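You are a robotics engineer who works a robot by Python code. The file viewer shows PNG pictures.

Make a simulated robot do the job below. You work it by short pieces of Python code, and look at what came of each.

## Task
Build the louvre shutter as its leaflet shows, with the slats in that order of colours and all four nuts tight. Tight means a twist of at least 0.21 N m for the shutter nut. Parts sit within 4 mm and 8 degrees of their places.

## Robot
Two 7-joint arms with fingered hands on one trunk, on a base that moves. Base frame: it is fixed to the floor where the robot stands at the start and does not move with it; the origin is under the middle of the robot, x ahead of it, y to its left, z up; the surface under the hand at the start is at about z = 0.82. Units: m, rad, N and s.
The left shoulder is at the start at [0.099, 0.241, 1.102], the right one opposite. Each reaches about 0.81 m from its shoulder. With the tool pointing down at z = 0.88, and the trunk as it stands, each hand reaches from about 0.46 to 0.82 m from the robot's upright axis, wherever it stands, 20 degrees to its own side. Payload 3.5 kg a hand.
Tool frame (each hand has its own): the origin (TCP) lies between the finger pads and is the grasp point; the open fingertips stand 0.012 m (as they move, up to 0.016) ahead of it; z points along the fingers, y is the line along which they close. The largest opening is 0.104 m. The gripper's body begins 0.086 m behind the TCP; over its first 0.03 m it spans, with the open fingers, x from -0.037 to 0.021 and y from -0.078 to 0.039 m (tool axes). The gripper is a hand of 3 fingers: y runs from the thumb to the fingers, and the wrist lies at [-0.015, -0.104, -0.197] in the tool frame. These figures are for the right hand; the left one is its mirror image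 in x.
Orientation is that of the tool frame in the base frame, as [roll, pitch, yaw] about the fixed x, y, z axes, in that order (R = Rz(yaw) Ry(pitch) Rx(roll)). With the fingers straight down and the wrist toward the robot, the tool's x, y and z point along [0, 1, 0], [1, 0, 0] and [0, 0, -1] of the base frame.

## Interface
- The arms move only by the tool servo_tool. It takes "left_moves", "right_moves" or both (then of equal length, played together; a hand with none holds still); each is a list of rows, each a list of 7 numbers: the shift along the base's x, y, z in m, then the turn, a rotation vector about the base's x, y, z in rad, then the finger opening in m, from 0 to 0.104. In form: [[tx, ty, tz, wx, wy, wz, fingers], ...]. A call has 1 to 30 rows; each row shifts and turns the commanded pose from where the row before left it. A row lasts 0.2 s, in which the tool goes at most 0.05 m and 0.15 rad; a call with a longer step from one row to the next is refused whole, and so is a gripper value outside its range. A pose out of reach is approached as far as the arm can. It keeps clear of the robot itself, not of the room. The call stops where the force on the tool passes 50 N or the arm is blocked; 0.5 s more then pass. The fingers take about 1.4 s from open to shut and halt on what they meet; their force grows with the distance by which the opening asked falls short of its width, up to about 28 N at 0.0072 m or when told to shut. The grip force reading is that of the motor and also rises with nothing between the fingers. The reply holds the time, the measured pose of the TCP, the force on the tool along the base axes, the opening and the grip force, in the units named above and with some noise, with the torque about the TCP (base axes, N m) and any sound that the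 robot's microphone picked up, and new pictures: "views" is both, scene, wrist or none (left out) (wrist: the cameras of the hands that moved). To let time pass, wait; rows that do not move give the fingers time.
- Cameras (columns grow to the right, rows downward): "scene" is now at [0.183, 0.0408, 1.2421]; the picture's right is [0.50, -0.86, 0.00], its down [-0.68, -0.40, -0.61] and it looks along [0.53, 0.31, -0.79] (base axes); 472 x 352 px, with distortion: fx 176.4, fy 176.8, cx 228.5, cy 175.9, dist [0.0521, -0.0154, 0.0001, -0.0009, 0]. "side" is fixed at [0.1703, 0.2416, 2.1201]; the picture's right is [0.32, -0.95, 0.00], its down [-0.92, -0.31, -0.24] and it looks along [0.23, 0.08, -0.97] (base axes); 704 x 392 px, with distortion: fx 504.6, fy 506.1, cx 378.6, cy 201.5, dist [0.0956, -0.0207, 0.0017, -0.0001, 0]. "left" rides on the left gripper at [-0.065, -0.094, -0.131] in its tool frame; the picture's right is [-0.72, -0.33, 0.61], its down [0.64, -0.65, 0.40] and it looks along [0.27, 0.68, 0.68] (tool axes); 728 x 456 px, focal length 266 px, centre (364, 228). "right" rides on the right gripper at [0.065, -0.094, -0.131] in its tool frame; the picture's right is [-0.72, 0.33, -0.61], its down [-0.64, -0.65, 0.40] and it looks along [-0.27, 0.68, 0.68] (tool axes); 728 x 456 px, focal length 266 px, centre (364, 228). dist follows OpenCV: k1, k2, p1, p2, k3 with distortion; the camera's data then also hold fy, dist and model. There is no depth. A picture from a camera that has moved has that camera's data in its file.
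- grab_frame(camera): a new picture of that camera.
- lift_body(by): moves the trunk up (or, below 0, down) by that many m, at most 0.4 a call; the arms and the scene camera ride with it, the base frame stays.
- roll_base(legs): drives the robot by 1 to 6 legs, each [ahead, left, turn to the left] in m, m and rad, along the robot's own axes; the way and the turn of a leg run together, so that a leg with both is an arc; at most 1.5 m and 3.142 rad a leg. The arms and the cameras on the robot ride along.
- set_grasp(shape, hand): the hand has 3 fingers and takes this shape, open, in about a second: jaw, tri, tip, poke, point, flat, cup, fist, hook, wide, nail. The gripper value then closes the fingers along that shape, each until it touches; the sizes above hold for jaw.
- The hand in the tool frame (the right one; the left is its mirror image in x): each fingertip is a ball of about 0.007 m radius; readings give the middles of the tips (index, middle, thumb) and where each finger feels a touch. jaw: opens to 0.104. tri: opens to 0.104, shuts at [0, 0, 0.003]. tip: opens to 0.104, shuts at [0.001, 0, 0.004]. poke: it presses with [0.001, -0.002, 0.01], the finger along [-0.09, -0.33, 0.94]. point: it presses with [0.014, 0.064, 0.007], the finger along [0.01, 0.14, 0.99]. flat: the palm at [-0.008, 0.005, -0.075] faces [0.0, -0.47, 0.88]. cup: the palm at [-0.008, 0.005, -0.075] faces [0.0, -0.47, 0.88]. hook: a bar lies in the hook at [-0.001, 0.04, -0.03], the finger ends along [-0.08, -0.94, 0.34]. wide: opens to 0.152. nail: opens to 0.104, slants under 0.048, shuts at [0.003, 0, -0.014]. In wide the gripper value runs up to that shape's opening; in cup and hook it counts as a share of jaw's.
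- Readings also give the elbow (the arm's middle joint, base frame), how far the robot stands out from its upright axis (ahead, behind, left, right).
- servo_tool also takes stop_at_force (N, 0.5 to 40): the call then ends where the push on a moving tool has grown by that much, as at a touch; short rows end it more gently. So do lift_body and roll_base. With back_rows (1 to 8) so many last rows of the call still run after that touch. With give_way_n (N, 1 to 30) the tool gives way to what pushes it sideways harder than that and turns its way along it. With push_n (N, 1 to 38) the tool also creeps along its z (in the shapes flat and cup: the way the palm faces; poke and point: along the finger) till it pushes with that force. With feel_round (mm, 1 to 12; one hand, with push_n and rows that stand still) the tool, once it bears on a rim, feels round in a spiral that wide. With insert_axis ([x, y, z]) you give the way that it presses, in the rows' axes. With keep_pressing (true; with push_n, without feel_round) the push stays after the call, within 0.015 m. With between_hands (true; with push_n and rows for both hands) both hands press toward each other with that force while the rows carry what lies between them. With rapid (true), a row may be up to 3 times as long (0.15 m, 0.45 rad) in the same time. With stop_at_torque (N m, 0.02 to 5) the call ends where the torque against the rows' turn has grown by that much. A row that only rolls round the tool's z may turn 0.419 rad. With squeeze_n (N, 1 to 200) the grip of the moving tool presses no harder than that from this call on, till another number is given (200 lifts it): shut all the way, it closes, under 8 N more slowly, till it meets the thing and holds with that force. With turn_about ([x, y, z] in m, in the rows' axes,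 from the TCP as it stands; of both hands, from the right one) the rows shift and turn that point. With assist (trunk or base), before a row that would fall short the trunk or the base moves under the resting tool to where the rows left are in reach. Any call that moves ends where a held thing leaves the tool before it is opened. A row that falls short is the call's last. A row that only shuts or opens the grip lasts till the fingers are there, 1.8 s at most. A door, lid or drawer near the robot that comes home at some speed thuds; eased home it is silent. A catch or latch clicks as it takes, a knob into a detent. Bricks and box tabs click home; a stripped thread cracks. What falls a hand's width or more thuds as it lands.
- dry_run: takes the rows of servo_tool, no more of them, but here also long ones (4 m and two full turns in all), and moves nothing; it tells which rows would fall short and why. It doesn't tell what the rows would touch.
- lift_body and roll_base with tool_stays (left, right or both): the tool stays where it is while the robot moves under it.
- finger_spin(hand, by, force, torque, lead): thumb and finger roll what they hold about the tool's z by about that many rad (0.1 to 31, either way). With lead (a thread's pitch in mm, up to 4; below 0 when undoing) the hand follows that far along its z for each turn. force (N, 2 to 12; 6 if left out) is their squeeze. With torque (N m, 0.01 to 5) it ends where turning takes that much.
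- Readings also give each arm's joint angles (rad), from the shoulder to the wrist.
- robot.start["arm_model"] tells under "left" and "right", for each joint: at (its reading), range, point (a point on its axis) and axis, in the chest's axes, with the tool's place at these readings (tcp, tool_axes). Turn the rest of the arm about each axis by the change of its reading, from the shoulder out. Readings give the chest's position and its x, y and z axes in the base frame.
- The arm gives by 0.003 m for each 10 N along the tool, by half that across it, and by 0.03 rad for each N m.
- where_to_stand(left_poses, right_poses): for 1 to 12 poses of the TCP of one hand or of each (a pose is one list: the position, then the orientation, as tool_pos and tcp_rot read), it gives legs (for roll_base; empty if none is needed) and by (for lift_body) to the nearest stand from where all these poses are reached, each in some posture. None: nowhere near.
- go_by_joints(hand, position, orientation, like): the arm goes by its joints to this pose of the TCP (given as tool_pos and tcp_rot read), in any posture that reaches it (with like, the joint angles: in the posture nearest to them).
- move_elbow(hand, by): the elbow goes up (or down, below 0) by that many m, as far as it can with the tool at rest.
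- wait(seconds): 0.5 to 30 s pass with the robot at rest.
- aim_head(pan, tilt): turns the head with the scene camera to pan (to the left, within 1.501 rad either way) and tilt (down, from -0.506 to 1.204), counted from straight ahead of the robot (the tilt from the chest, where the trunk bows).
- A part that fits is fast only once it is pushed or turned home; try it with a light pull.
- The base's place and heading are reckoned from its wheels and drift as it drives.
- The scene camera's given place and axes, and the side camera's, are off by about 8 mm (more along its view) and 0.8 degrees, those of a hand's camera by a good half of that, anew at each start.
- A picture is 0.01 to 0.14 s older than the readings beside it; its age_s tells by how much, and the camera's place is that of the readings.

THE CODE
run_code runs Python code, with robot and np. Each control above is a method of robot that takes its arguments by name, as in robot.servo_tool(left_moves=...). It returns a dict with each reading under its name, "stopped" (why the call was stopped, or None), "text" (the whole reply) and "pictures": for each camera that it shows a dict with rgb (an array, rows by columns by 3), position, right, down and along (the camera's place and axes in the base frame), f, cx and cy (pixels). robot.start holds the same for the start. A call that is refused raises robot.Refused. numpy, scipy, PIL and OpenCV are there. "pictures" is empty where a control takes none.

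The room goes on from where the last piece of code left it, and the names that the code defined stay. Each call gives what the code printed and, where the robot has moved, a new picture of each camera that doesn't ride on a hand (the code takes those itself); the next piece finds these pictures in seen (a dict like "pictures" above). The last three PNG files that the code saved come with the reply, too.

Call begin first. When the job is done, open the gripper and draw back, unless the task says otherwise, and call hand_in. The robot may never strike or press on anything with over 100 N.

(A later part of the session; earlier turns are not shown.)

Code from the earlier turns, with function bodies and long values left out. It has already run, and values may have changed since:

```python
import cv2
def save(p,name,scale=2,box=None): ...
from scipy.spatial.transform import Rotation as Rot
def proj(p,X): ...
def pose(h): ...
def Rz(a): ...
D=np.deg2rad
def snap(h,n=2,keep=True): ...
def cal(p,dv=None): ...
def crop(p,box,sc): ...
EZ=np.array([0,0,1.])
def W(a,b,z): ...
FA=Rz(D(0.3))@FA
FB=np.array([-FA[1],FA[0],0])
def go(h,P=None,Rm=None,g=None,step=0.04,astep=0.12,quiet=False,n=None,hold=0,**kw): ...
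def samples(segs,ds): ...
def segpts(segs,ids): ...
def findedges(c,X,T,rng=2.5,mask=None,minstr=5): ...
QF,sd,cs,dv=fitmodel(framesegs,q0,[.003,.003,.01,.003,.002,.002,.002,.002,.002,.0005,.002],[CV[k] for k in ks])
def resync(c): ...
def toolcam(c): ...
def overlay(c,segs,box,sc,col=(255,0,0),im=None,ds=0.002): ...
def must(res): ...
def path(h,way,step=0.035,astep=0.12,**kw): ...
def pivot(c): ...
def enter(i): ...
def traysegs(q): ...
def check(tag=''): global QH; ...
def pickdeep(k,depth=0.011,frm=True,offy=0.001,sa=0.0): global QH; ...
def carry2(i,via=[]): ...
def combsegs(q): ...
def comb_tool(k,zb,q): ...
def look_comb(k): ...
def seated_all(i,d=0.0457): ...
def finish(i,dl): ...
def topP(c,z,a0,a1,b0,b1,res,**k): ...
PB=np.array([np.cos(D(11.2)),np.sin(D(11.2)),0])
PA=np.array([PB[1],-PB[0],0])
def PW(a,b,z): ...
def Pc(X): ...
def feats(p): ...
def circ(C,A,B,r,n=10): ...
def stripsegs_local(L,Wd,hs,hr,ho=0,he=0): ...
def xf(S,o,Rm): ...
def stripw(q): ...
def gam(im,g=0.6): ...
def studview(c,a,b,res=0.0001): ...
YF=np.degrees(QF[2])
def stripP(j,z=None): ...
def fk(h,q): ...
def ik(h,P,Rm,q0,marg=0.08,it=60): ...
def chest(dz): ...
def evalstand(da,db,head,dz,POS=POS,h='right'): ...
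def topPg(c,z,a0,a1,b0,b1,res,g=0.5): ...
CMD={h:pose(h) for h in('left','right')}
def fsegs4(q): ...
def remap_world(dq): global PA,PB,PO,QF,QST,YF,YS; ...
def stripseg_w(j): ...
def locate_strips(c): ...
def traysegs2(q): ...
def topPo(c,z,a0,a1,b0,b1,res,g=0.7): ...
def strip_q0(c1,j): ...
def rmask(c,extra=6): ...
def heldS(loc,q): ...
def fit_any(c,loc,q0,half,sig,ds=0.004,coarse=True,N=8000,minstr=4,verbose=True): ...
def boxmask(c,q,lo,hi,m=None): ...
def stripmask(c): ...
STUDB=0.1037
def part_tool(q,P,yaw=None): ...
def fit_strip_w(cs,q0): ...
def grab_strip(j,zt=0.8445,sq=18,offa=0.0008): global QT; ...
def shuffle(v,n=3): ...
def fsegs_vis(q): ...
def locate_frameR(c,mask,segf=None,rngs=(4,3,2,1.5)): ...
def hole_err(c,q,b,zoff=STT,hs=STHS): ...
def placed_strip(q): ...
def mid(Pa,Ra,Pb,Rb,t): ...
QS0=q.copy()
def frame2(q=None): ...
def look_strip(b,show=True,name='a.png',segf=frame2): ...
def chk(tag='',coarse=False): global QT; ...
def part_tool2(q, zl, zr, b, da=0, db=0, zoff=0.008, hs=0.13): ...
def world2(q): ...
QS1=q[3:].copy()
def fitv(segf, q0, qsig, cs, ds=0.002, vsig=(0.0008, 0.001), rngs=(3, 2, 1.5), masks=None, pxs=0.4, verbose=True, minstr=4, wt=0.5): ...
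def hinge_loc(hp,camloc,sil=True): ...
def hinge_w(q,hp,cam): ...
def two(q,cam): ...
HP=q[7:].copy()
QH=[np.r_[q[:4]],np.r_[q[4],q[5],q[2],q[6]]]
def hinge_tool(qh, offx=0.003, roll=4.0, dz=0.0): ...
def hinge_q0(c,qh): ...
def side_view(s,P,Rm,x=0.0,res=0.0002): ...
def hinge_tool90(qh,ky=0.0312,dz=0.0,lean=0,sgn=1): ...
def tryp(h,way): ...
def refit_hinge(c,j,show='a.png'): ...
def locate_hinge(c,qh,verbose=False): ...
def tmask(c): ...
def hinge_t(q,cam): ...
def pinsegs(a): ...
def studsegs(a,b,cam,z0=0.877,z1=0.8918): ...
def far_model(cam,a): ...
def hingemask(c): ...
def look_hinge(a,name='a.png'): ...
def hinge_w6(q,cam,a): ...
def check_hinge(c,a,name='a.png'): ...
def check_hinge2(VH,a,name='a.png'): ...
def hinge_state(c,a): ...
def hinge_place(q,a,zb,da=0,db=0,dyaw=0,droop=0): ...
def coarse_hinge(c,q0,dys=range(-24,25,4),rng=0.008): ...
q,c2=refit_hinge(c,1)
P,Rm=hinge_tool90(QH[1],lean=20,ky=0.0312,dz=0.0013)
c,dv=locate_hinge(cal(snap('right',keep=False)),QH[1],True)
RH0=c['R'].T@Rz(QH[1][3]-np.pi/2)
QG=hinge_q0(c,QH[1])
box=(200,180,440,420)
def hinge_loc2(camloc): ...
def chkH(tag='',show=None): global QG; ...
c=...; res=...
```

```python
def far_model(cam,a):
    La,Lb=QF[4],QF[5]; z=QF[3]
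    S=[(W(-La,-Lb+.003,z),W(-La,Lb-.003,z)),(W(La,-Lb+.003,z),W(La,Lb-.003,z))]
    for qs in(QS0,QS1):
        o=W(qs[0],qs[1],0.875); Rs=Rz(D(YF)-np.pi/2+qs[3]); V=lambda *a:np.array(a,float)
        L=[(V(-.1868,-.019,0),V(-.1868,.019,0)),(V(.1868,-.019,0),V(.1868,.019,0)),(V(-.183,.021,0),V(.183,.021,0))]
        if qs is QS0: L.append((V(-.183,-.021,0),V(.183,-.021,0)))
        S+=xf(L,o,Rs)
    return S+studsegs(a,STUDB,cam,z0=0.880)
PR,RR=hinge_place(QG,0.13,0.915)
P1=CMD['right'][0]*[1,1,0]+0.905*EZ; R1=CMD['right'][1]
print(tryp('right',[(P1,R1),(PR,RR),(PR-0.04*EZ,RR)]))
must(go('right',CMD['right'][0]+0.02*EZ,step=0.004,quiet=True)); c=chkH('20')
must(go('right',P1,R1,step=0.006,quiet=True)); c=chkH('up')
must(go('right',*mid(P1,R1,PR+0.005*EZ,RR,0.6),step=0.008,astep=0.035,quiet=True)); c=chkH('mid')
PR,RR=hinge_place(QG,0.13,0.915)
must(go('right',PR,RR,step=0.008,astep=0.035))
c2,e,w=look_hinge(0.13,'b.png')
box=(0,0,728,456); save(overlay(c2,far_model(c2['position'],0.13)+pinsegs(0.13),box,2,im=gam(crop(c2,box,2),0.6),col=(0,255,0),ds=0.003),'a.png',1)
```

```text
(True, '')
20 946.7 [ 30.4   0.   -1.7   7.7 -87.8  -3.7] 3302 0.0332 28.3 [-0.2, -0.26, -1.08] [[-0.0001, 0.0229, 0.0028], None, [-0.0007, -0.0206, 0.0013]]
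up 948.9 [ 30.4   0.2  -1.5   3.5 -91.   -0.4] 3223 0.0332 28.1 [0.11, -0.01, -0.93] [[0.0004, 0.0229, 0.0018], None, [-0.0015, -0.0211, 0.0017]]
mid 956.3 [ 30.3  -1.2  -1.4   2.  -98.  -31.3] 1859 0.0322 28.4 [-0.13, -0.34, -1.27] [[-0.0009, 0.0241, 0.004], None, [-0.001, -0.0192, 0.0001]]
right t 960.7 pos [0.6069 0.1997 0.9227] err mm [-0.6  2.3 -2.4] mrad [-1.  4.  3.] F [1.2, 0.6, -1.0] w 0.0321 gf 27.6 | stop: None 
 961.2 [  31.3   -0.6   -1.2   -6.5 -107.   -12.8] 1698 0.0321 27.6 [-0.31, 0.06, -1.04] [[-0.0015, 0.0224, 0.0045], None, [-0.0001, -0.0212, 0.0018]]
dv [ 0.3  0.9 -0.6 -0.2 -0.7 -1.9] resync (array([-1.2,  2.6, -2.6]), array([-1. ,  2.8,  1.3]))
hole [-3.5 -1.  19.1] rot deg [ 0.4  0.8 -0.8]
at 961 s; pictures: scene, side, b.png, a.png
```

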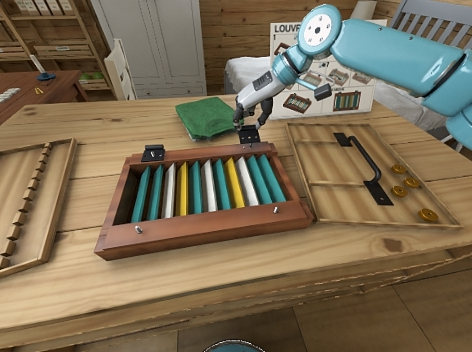

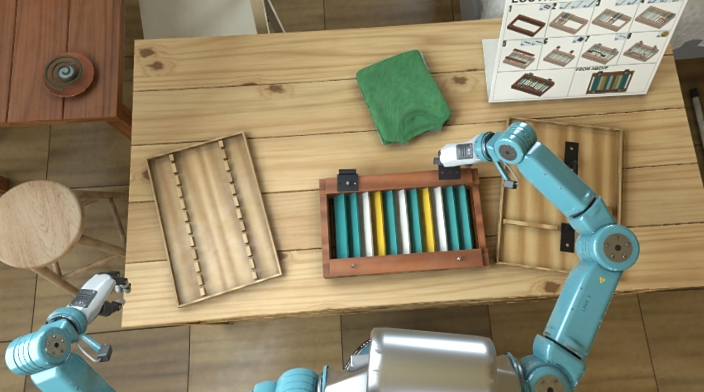

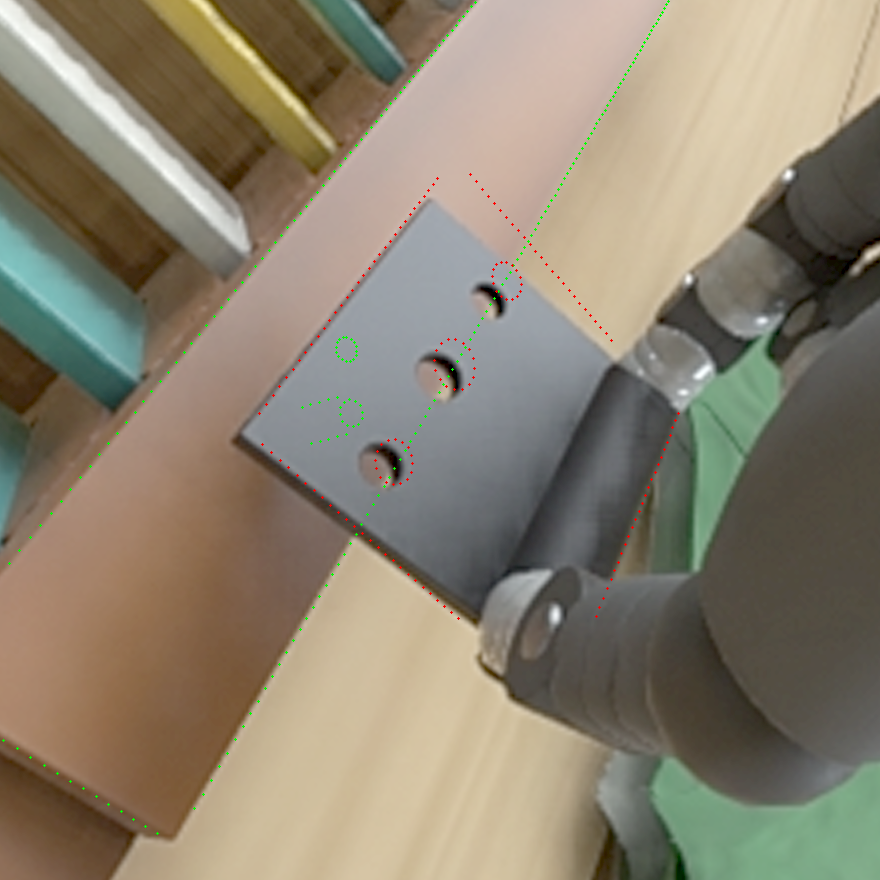

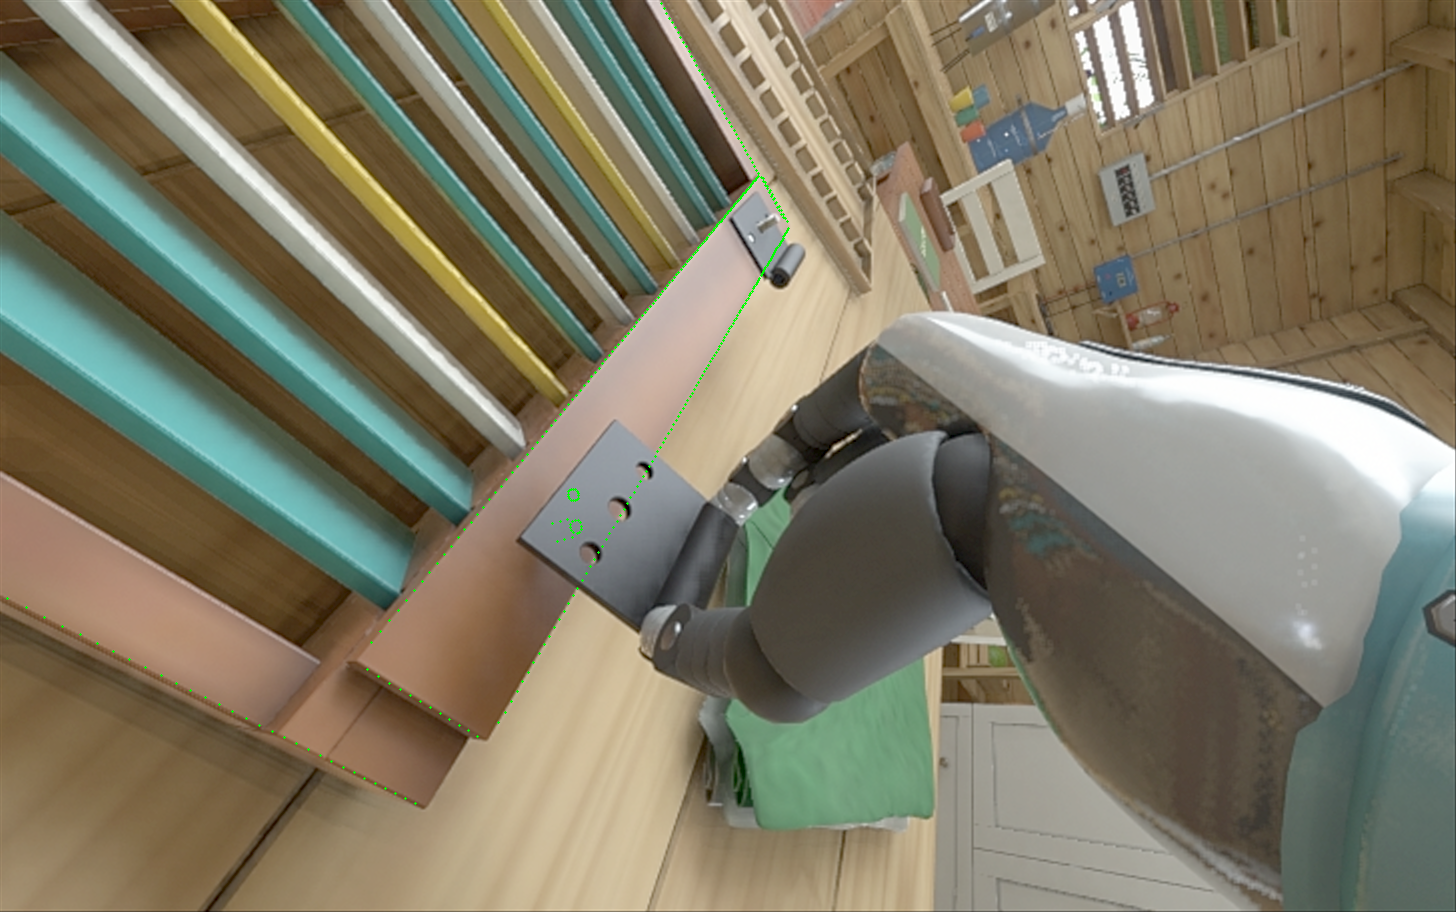

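```python
def coarse_t(c,segs_loc,q0,R0,piv,half,m,N=6000):
    ct=toolcam(c); f=cv2.GaussianBlur(np.sqrt(c['rgb'].astype(np.float32)*255),(0,0),1.2)
    gx=cv2.Sobel(f,cv2.CV_32F,1,0);gy=cv2.Sobel(f,cv2.CV_32F,0,1)
    X0,T0=segpts(segs_loc,samples(segs_loc,0.003)); T0/=np.linalg.norm(T0,axis=1,keepdims=True)
    Rq=Rot.from_rotvec(q0[3:]).as_matrix(); pv=q0[:3]+Rq@R0@piv
    X0=(X0-piv)@(Rq@R0).T; T0=T0@(Rq@R0).T; rng=np.random.default_rng(0); half=np.array(half)
    def score(Q):
        Rm=Rot.from_rotvec(Q[:,3:]).as_matrix(); X=np.einsum('nij,kj->nki',Rm,X0)+pv+Q[:,None,:3]; T=np.einsum('nij,kj->nki',Rm,T0)
        uv=proj(ct,X.reshape(-1,3)); t=proj(ct,(X+T*1e-4).reshape(-1,3))-uv; t/=np.linalg.norm(t,axis=1,keepdims=True)
        u=np.clip(uv.round().astype(int),0,[727,455]); g=np.linalg.norm(-gx[u[:,1],u[:,0]]*t[:,1:]+gy[u[:,1],u[:,0]]*t[:,:1],axis=1)
        return (np.minimum(g,70)*(m[u[:,1],u[:,0]]>0)).reshape(len(Q),-1).sum(1)
    Q=np.r_[[np.zeros(6)],half*(2*rng.random((N,6))-1)]; s=score(Q)
    for it in range(6):
        top_=Q[np.argsort(-s)[:40]]; Q=np.r_[top_,np.clip(np.repeat(top_,50,0)+rng.normal(size=(2000,6))*half*0.16*0.65**it,-half,half)]; s=score(Q)
    d=Q[s.argmax()]; Rn=Rot.from_rotvec(d[3:]).as_matrix()@Rq
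    return np.r_[pv+d[:3]-Rn@R0@piv,Rot.from_matrix(Rn).as_rotvec()]
def chkH(tag='',show=None):
    global QG
    c=cal(snap('right',n=2,keep=False)); ct=toolcam(c); m=tmask(c)
    def score(q):
        S=hinge_t(q,ct['position']); X,T=segpts(S,samples(S,0.002)); o=findedges(ct,X,T,1.0,m,6); return (o[0]*np.minimum(o[3],30)).sum()
    cam=(Rot.from_rotvec(QG[3:]).as_matrix()@RH0).T@(ct['position']-QG[:3])
    qc=coarse_t(c,hinge_loc2(cam),QG,RH0,np.array([0,0.03,0.004]),[.002,.0015,.002,.2,.15,.2],m)
    cands=[]
    for q0 in(QG,qc):
        q,sd,_,_=fitv(hinge_t,q0,[.001,.001,.001,.04,.04,.03],[ct],vsig=(1e-6,1e-6),rngs=(2.5,2,1.5),masks=[m],verbose=False); cands.append((score(q),q))
    sc,QG=max(cands,key=lambda t:t[0])
    s=c['state']; print(tag,s['t'],(QG*1000).round(1),int(sc),s['right_gripper_width'],s['right_finger_force'],s['right_mean force'],s.get('right_touch'))
    if show:
        box=(220,170,420,370); save(overlay(ct,hinge_t(QG,ct['position']),box,4,im=gam(crop(c,box,4),0.5),ds=0.001),show,1)
    return c
c2,e,w=look_hinge(0.13,'b.png')
```

```text
961.7 [  30.7    0.8    5.9   66.9 -318.     1. ] 3017 0.0321 28.0 [0.2, 0.2, -0.99] [[-0.0009, 0.0231, 0.0045], None, [0.0003, -0.0206, 0.001]]
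dv [ 0.3  1.  -0.6 -0.2 -0.8 -1.8] resync (array([0., 0., 0.]), array([-0. , -0.1, -0. ]))
hole [-4.6  2.2 12.5] rot deg [12.4 -3.2 -2.8]
at 962 s; pictures: scene, side, b.png
```

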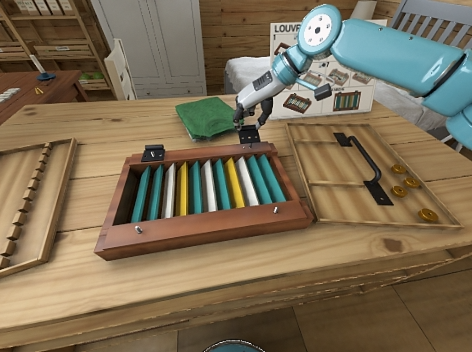

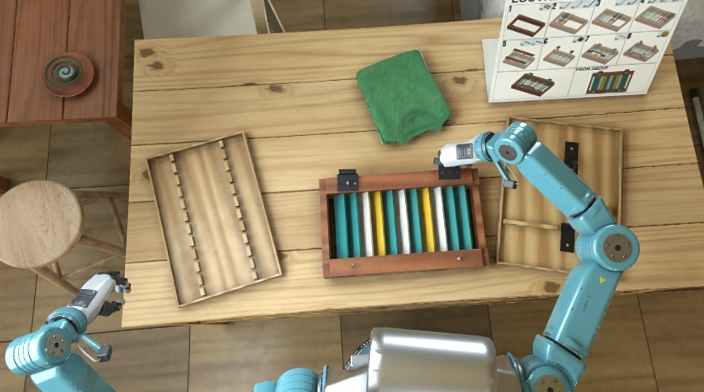

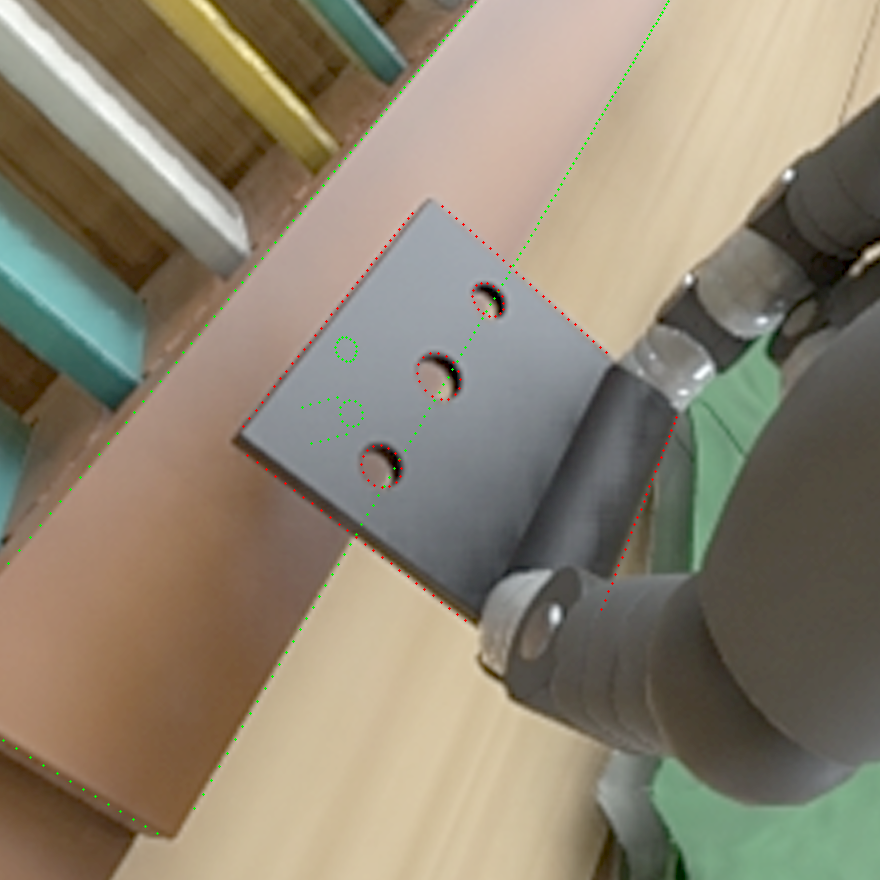

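```python
PR,RR=hinge_place(QG,0.13,0.903,droop=1)
print(tryp('right',[(PR,RR),(PR-0.03*EZ,RR)]))
res=go('right',PR,RR,step=0.003,astep=0.02,stop_at_force=2.5)
c2,e,w=look_hinge(0.13,'b.png')
PR,RR=hinge_place(QG,0.13,0.896,droop=1)
res=go('right',PR,RR,step=0.002,astep=0.02,stop_at_force=2.5)
c2,e,w=look_hinge(0.13,'a.png')
```

```text
(True, '')
right t 964.4 pos [0.6091 0.195  0.9139] err mm [ 0.6 -1.7 -0.3] mrad [ 2. -1. 10.] F [-0.6, -0.4, -1.6] w 0.0321 gf 28.0 | stop: None 
 964.9 [  30.8    0.6    6.    68.6 -334.7    6.4] 3481 0.0321 28.5 [-0.03, -0.26, -0.71] [[-0.0005, 0.0229, 0.0045], None, [0.0006, -0.0206, 0.0017]]
dv [-0.   1.5 -0.6  2.5 -0.1 -1.1] resync (array([ 0.1, -0.1, -1. ]), array([ 3.6, -2.9,  5.1]))
hole [0.4 0.1 8.8] rot deg [ 2.2  0.1 -0.1]
right t 966.2 pos [0.6099 0.1972 0.9089] err mm [1.4 0.2 2.1] mrad [ 4. -1. -1.] F [0.7, -0.2, -2.2] w 0.0321 gf 28.6 | stop: None 
 966.7 [  29.5   -0.     8.    63.  -385.1  -37.4] 3067 0.0318 28.3 [-0.37, 0.32, -1.07] [[-0.0007, 0.0241, 0.0044], None, [-0.002, -0.02, 0.0009]]
dv [ 0.2  0.1 -1.4  1.7 -0.4 -1. ] resync (array([0.1, 0.3, 0.1]), array([ 5.5, -1.9, -1.8]))
hole [0.1 1.9 1. ] rot deg [4.2 0.1 2.3]
at 967 s; pictures: scene, side, b.png, a.png
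```

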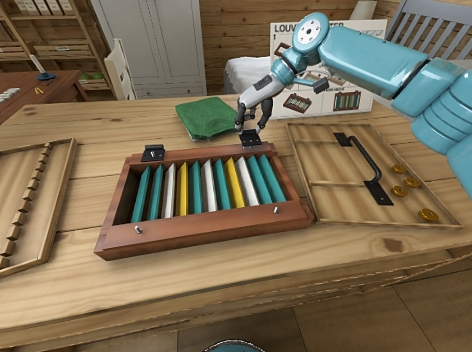

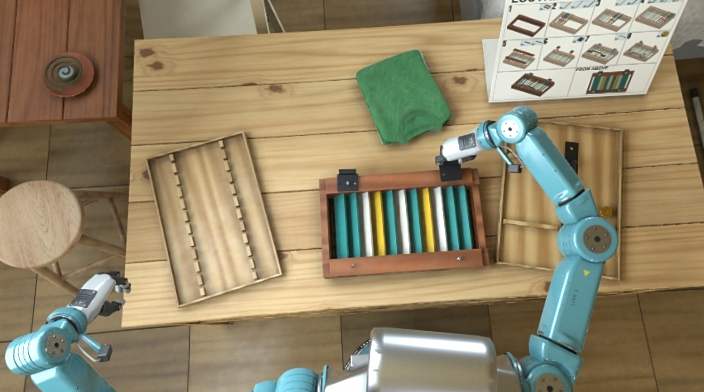

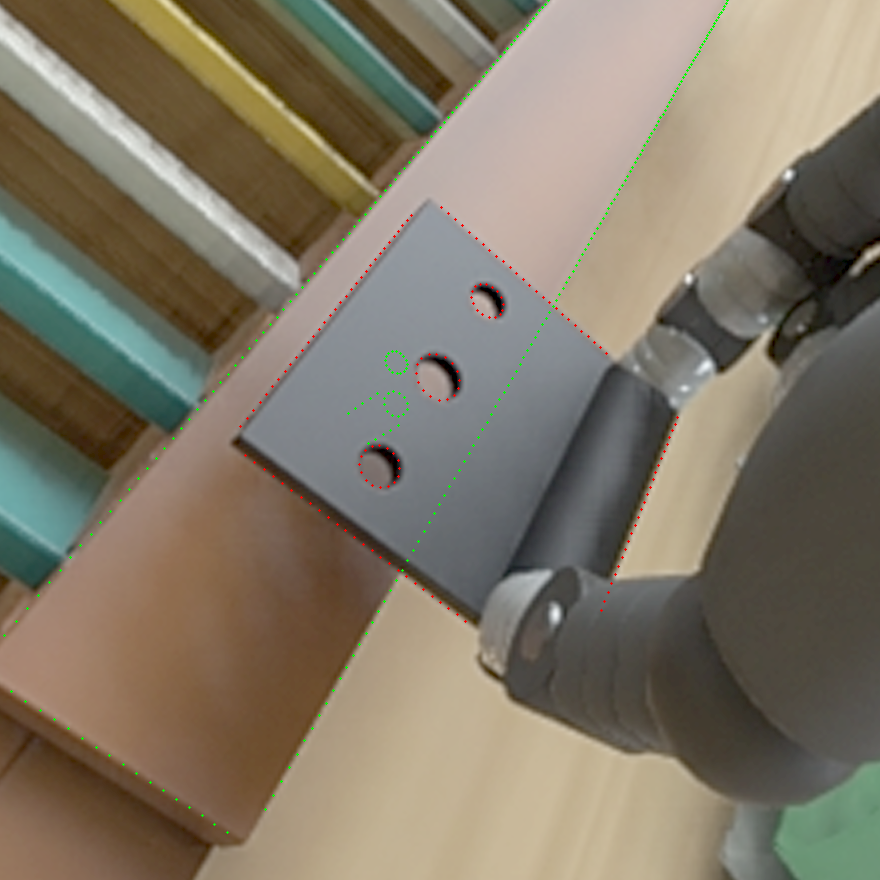

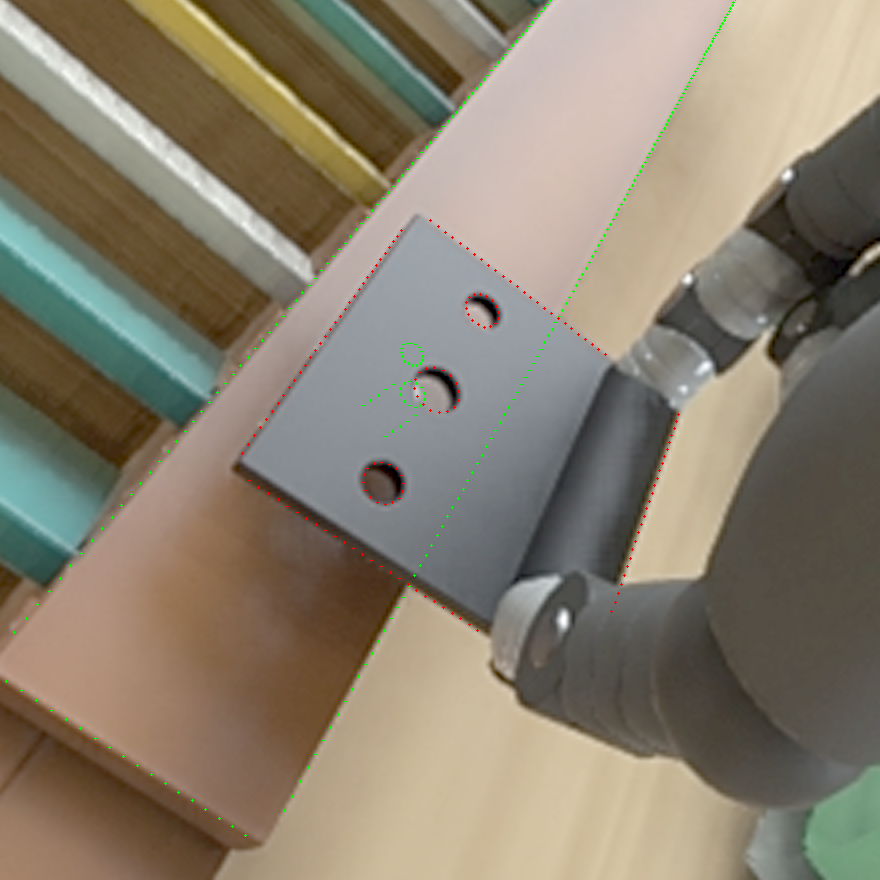

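```python
PR,RR=hinge_place(QG,0.13,0.8945,droop=2.5)
res=go('right',PR,RR,step=0.0015,astep=0.02,stop_at_force=2.5)
PR,RR=hinge_place(QG,0.13,0.888,droop=2)
res=go('right',PR,RR,step=0.0012,astep=0.02,stop_at_force=2.5)
c2,e,w=look_hinge(0.13,'a.png')
```

```text
right t 967.6 pos [0.6089 0.1951 0.9069] err mm [ 1.3 -0.7  0.3] mrad [-3.  1. -3.] F [0.0, -0.4, -1.4] w 0.0316 gf 28.3 | stop: None 
right t 969.0 pos [0.6085 0.197  0.9021] err mm [0.8 1.2 2.3] mrad [-1.  3.  0.] F [1.1, -1.2, 1.6] w 0.0316 gf 28.7 | stop: None 
 969.6 [  30.9    1.3    2.3  123.4 -217.7   32.3] 2757 0.0316 27.5 [0.39, 0.14, 1.06] [[-0.001, 0.0226, 0.0034], None, [0.0003, -0.0198, 0.0005]]
dv [-0.6 -0.5 -1.4  2.6  0.5 -1.4] resync (array([ 0.4, -0.2,  1.6]), array([ 1. ,  1.7, -1.7]))
hole [-0.6 -1.7  2.5] rot deg [-7.8 -2.5 -4.3]
at 970 s; pictures: scene, side, a.png
```

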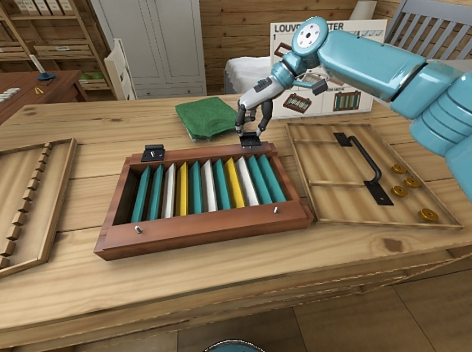

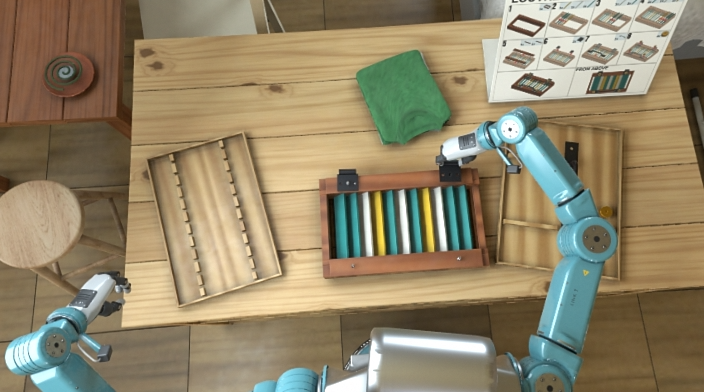

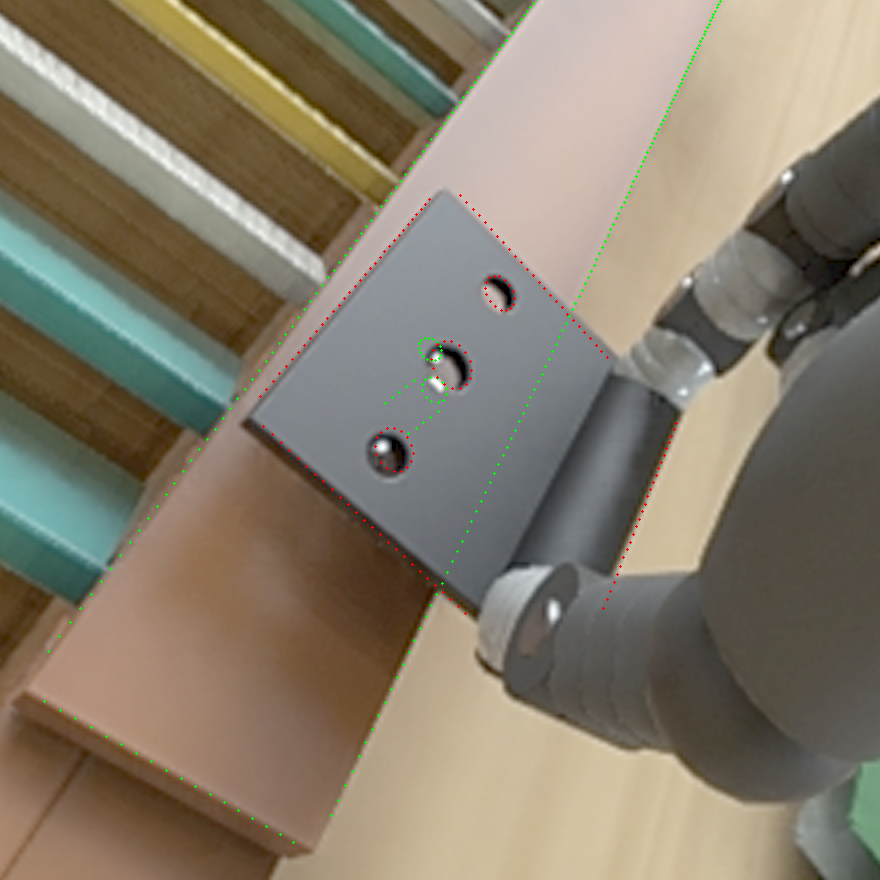

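```python
Rq=Rot.from_rotvec(QG[3:]).as_matrix()@RH0; print('barrel centre',(QG[:3]+Rq@np.array([0,0.03,0.0043]))*1000)
ct=toolcam(c2); d=QG[:3]-ct['position']; d/=np.linalg.norm(d); dw=c2['R']@d; print(d,dw@FA,dw@FB,dw[2])
DB=0.0026
def qb(q):
    d=q[:3]-ct['position']; d/=np.linalg.norm(d); return np.r_[q[:3]+DB*d,q[3:]]
res=go('right',CMD['right'][0]+0.003*EZ,step=0.0015)
c2,e,w=look_hinge(0.13,'b.png')
PR,RR=hinge_place(qb(QG),0.13,0.895,droop=0)
res=go('right',PR,RR,step=0.0015,astep=0.02,stop_at_force=2.5)
c2,e,w=look_hinge(0.13,'a.png'); print('with bias',(e+np.array([dw@FA,dw@FB,dw[2]])*DB*1000).round(1))
```

```text
barrel centre [0.6169 0.1088 1.7798]
[-0.1808  0.5531  0.8133] -0.6014724444974908 0.19382476775634278 -0.7750244240760495
right t 970.7 pos [0.6085 0.196  0.9029] err mm [ 0.4  0.3 -1.5] mrad [-1. -0.  2.] F [0.8, 0.3, -0.2] w 0.0316 gf 27.7 | stop: None 
 971.2 [  30.     2.1    6.8  109.2 -360.8   -5.7] 3003 0.0316 28.4 [-0.06, -0.13, -0.73] [[-0.0007, 0.0233, 0.0047], None, [-0.0005, -0.0201, 0.0005]]
dv [ 0.5 -0.3 -0.8  1.6 -0.2 -1.9] resync (array([-0.2, -0.3, -1.7]), array([ 0.7, -0.8, -0.1]))
hole [-1.4 -0.5 -0.7] rot deg [ 0.5 -2.2 -2.3]
right t 972.3 pos [0.61   0.1943 0.9086] err mm [0.9 0.9 1.6] mrad [-12.   6.   1.] F [-0.3, 0.1, -1.1] w 0.0316 gf 28.3 | stop: None 
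 972.8 [  30.5    1.7    6.5   64.1 -344.7   19.2] 3433 0.0316 28.2 [-0.3, 0.34, -1.2] [[-0.0011, 0.023, 0.0032], None, [0.0001, -0.0199, 0.0011]]
dv [ 0.1  0.2 -1.   2.5  0.2 -2.1] resync (array([-0. ,  0.7,  0.3]), array([-8.3,  4.3, -2.2]))
hole [ 1.3 -0.8  4.8] rot deg [-1.4  2.4 -1.1]
with bias [-0.3 -0.3  2.8]
at 973 s; pictures: scene, side, b.png, a.png
```

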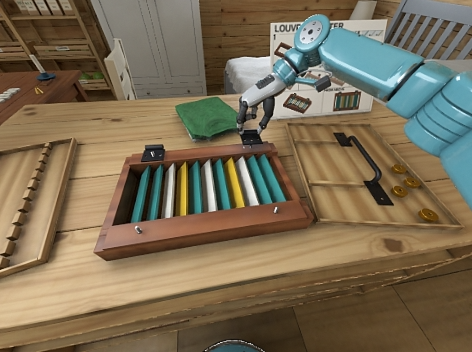

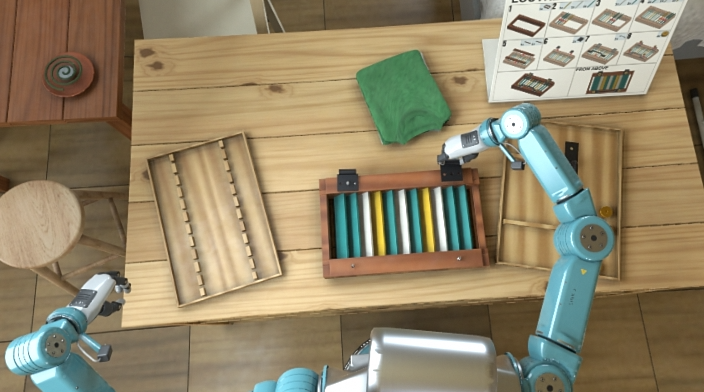

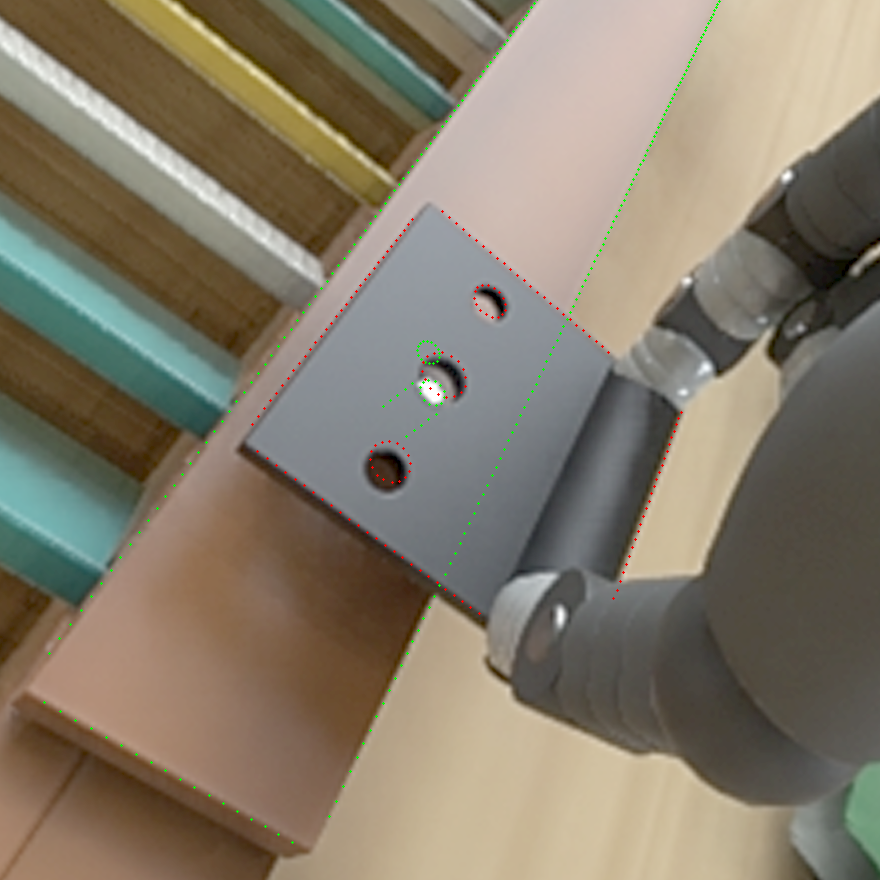

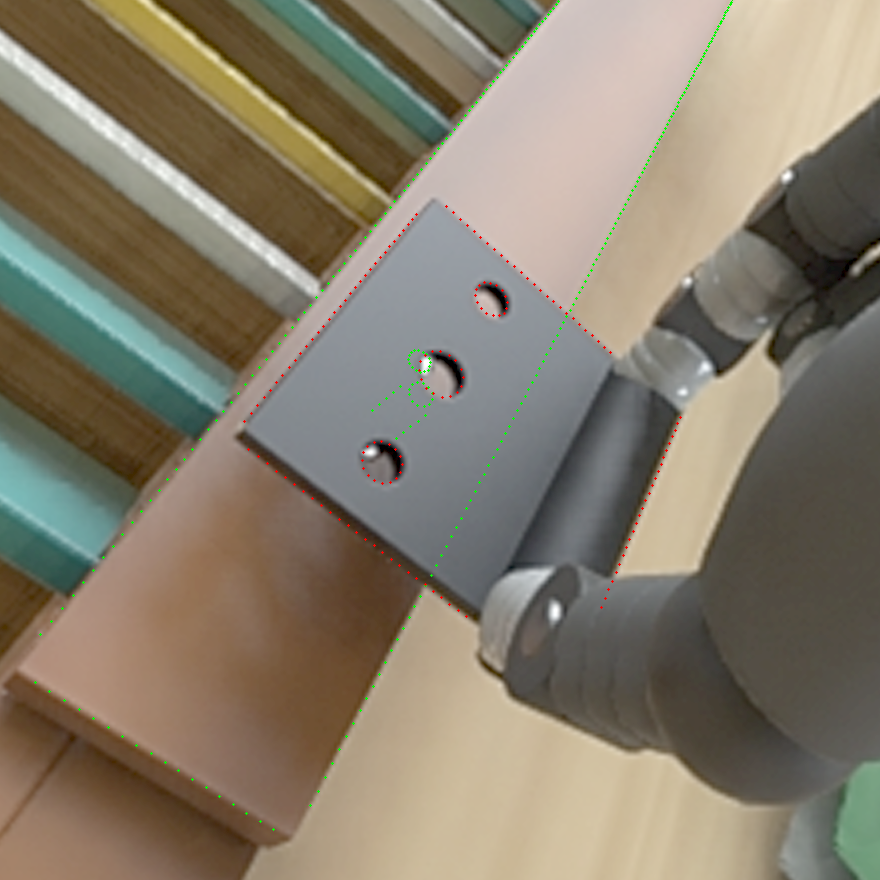

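```python
res=go('right',CMD['right'][0]-0.008*EZ+0.0003*FA+0.0003*FB,step=0.0012,stop_at_force=2)
c2,e,w=look_hinge(0.13,'a.png'); print('with bias',(e+np.array([dw@FA,dw@FB,dw[2]])*DB*1000).round(1))
```

```text
right t 974.5 pos [0.6088 0.1933 0.901 ] err mm [-0.7 -0.7  1.6] mrad [-4.  0.  2.] F [-1.4, 0.0, 0.2] w 0.0316 gf 27.7 | stop: None 
 975.0 [  30.4    1.7    6.4   64.9 -344.3   20.2] 3129 0.0316 27.8 [-0.57, 0.67, -0.96] [[-0.0012, 0.0232, 0.0045], None, [0.0005, -0.02, 0.0019]]
dv [ 1.   0.6 -1.4  1.5  0.4 -2.1] resync (array([-0.9, -0.3,  0.5]), array([ 0. ,  0.4, -0.2]))
hole [ 1.4 -1.3 -2.6] rot deg [-1.4  2.4 -1.1]
with bias [-0.1 -0.8 -4.6]
at 975 s; pictures: scene, side, a.png
```

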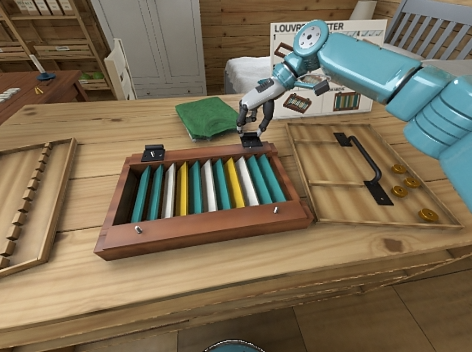

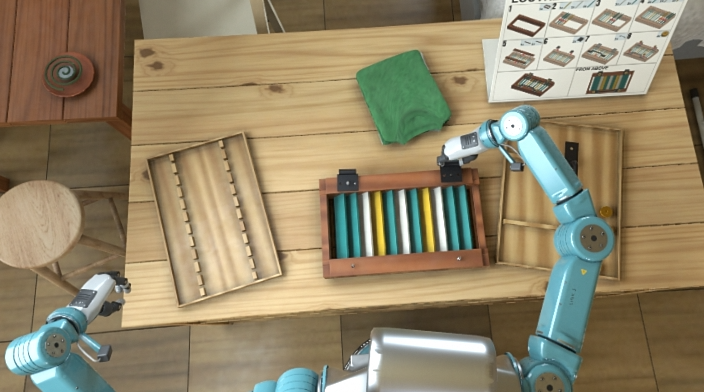

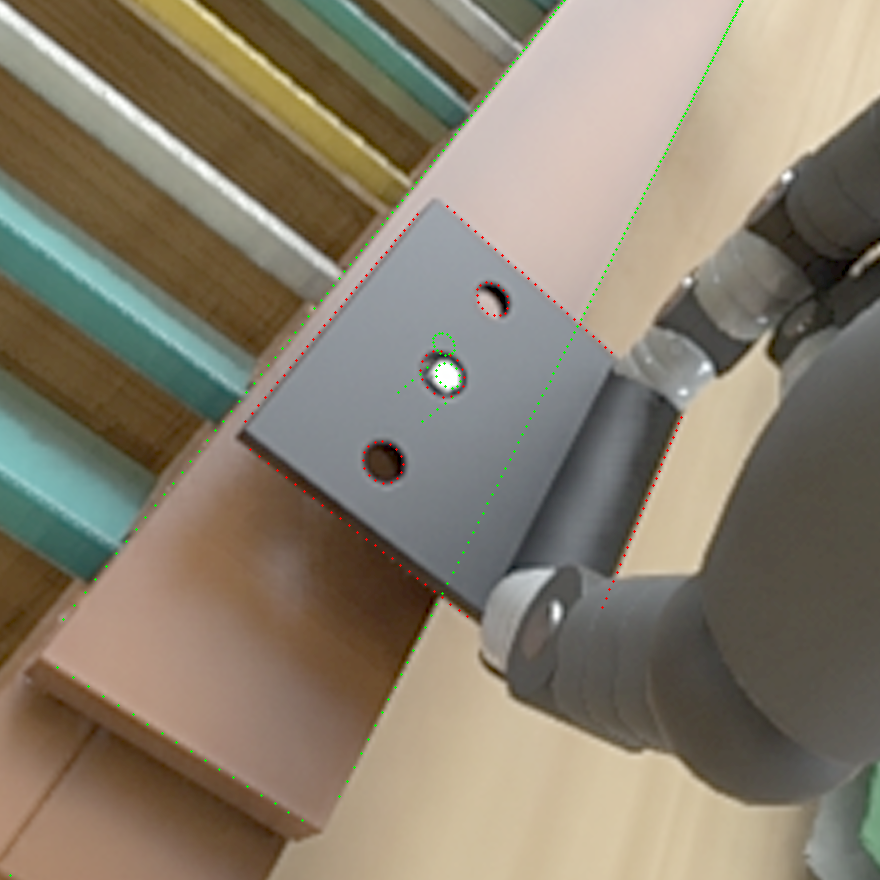

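```python
PR,RR=hinge_place(qb(QG),0.13,0.8795,droop=0.5,db=-0.0002)
res=go('right',PR,RR,step=0.001,astep=0.006,stop_at_force=3.5)
c2,e,w=look_hinge(0.13,'a.png'); print('with bias',(e+np.array([dw@FA,dw@FB,dw[2]])*DB*1000).round(1))
```

```text
right t 977.5 pos [0.6104 0.1946 0.8925] err mm [ 1.8 -0.1  0.4] mrad [ 1. -2.  2.] F [-1.2, 0.4, -0.2] w 0.0316 gf 27.9 | stop: None 
 978.0 [  30.4    1.7    5.9   63.9 -328.7   18.8] 3218 0.0316 28.1 [-0.54, 0.27, -0.61] [[-0.0007, 0.0231, 0.004], None, [0.0, -0.0201, 0.001]]
dv [-0.1  0.9  0.1 -0.1 -0.3 -2.4] resync (array([ 0.6,  0.1, -0.1]), array([ 2.2,  0.1, -2.5]))
hole [  1.6  -0.1 -11.1] rot deg [-0.3  0.1 -0. ]
with bias [  0.    0.4 -13.1]
at 978 s; pictures: scene, side, a.png
```

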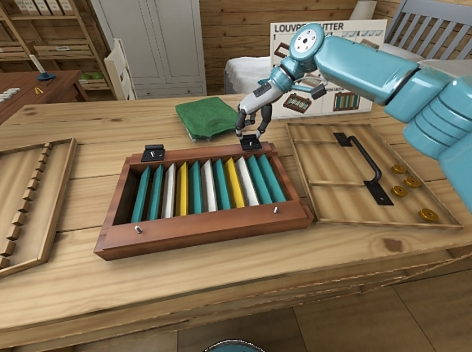

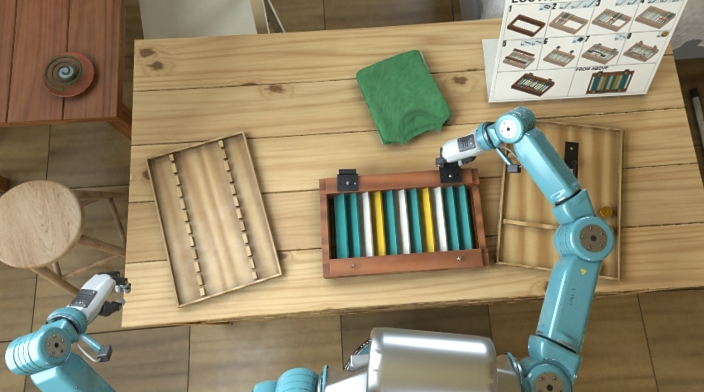

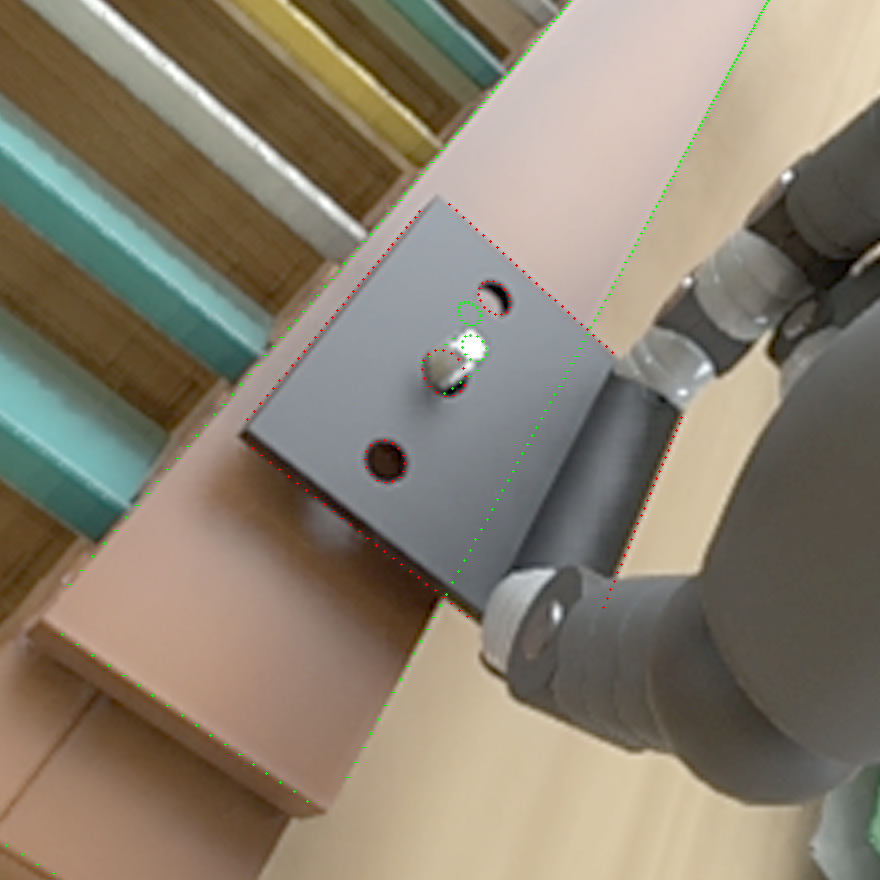

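```python
res=go('right',CMD['right'][0]-0.0055*EZ-0.0005*FB-0.0003*FA,step=0.001,stop_at_force=2.5)
c2,e,w=look_hinge(0.13,'a.png'); print('with bias',(e+np.array([dw@FA,dw@FB,dw[2]])*DB*1000).round(1))
```

```text
right t 979.6 pos [0.609  0.1948 0.8875] err mm [ 0.4 -0.1  1. ] mrad [-0.  3.  1.] F [0.2, 1.1, 0.4] w 0.0316 gf 28.3 | stop: None 
 980.1 [  31.2   -0.8    6.3   69.3 -264.7 -183. ] 2697 0.0341 28.0 [-0.13, 3.14, -0.2] [[0.0057, 0.0238, 0.005], None, [-0.0026, -0.0194, -0.0004]]
dv [ 1.2  3.5 -0.3 -1.5 -0.4  4.6] resync (array([-0. ,  6. ,  1.8]), array([0.5, 1.2, 6.5]))
hole [ -1.4   0.7 -15.4] rot deg [-3.6 -2.2 11.7]
with bias [ -2.9   1.2 -17.4]
at 980 s; pictures: scene, side, a.png
```

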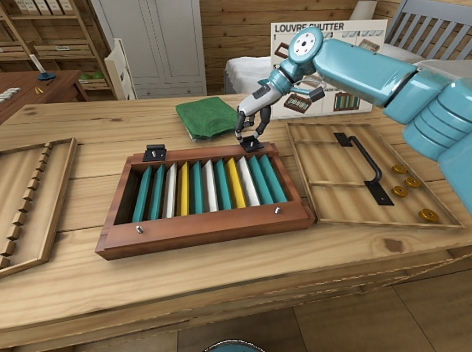

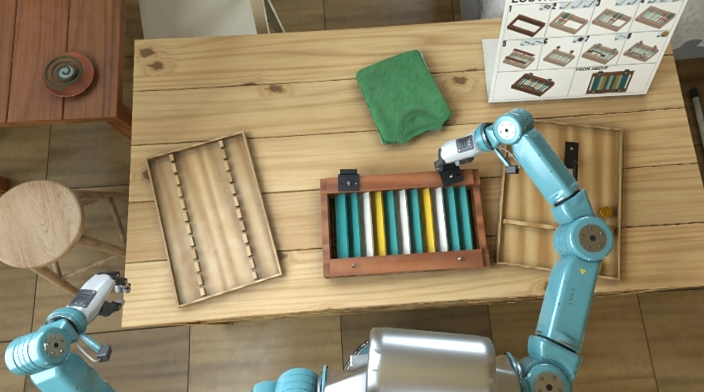

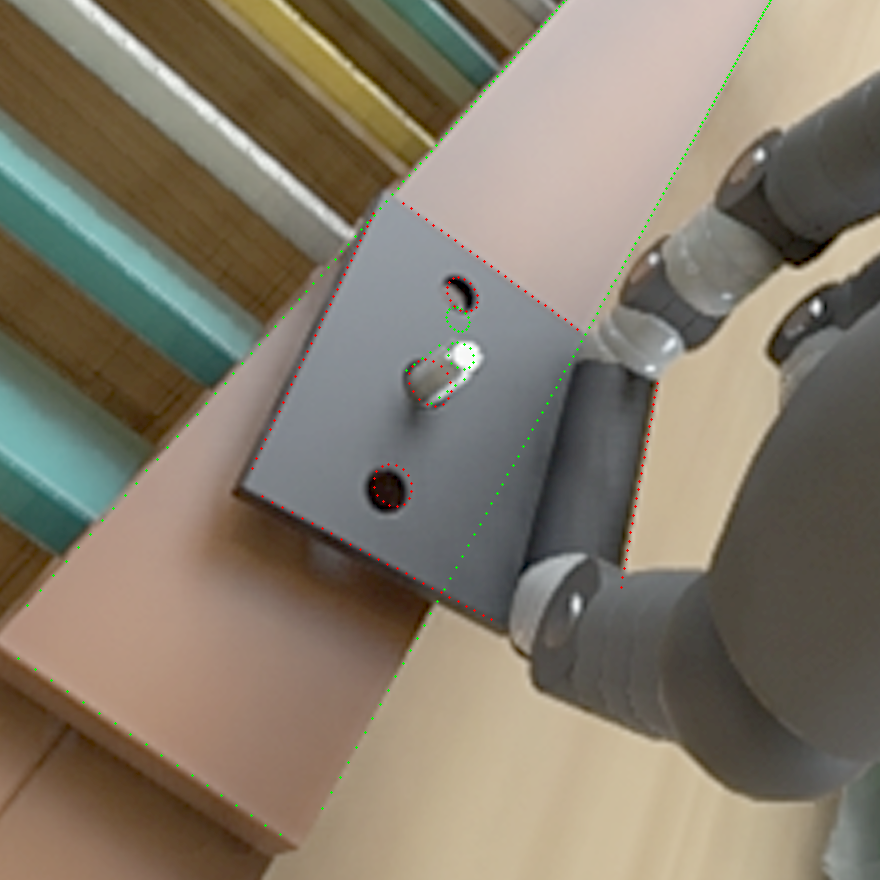

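```python
CMD['right']=pose('right')
res=go('right',g=0.0,hold=6,squeeze_n=6)
c=cal(snap('right',n=2,keep=False)); print(c['state'].get('right_touch'),c['state']['right_mean force'],c['state']['right_fingertips'])
box=(200,160,420,380); save(gam(crop(c,box,4),0.55),'a.png',1)
```

```text
right t 981.8 pos [0.6089 0.1944 0.8875] err mm [ 0.4 -4.3 -1.4] mrad [-1. -0.  3.] F [-0.99, -0.42, -0.66] w 0.0307 gf 6.3 | stop: None 
[[0.0002, 0.0218, 0.0043], None, [0.0, -0.0219, 0.0008]] [-0.59, -0.03, -0.92] [[0.0008, 0.0213, 0.0043], [-0.0094, -0.003, -0.0586], [0.0012, -0.0242, 0.003]]
at 982 s; pictures: scene, side, a.png
```

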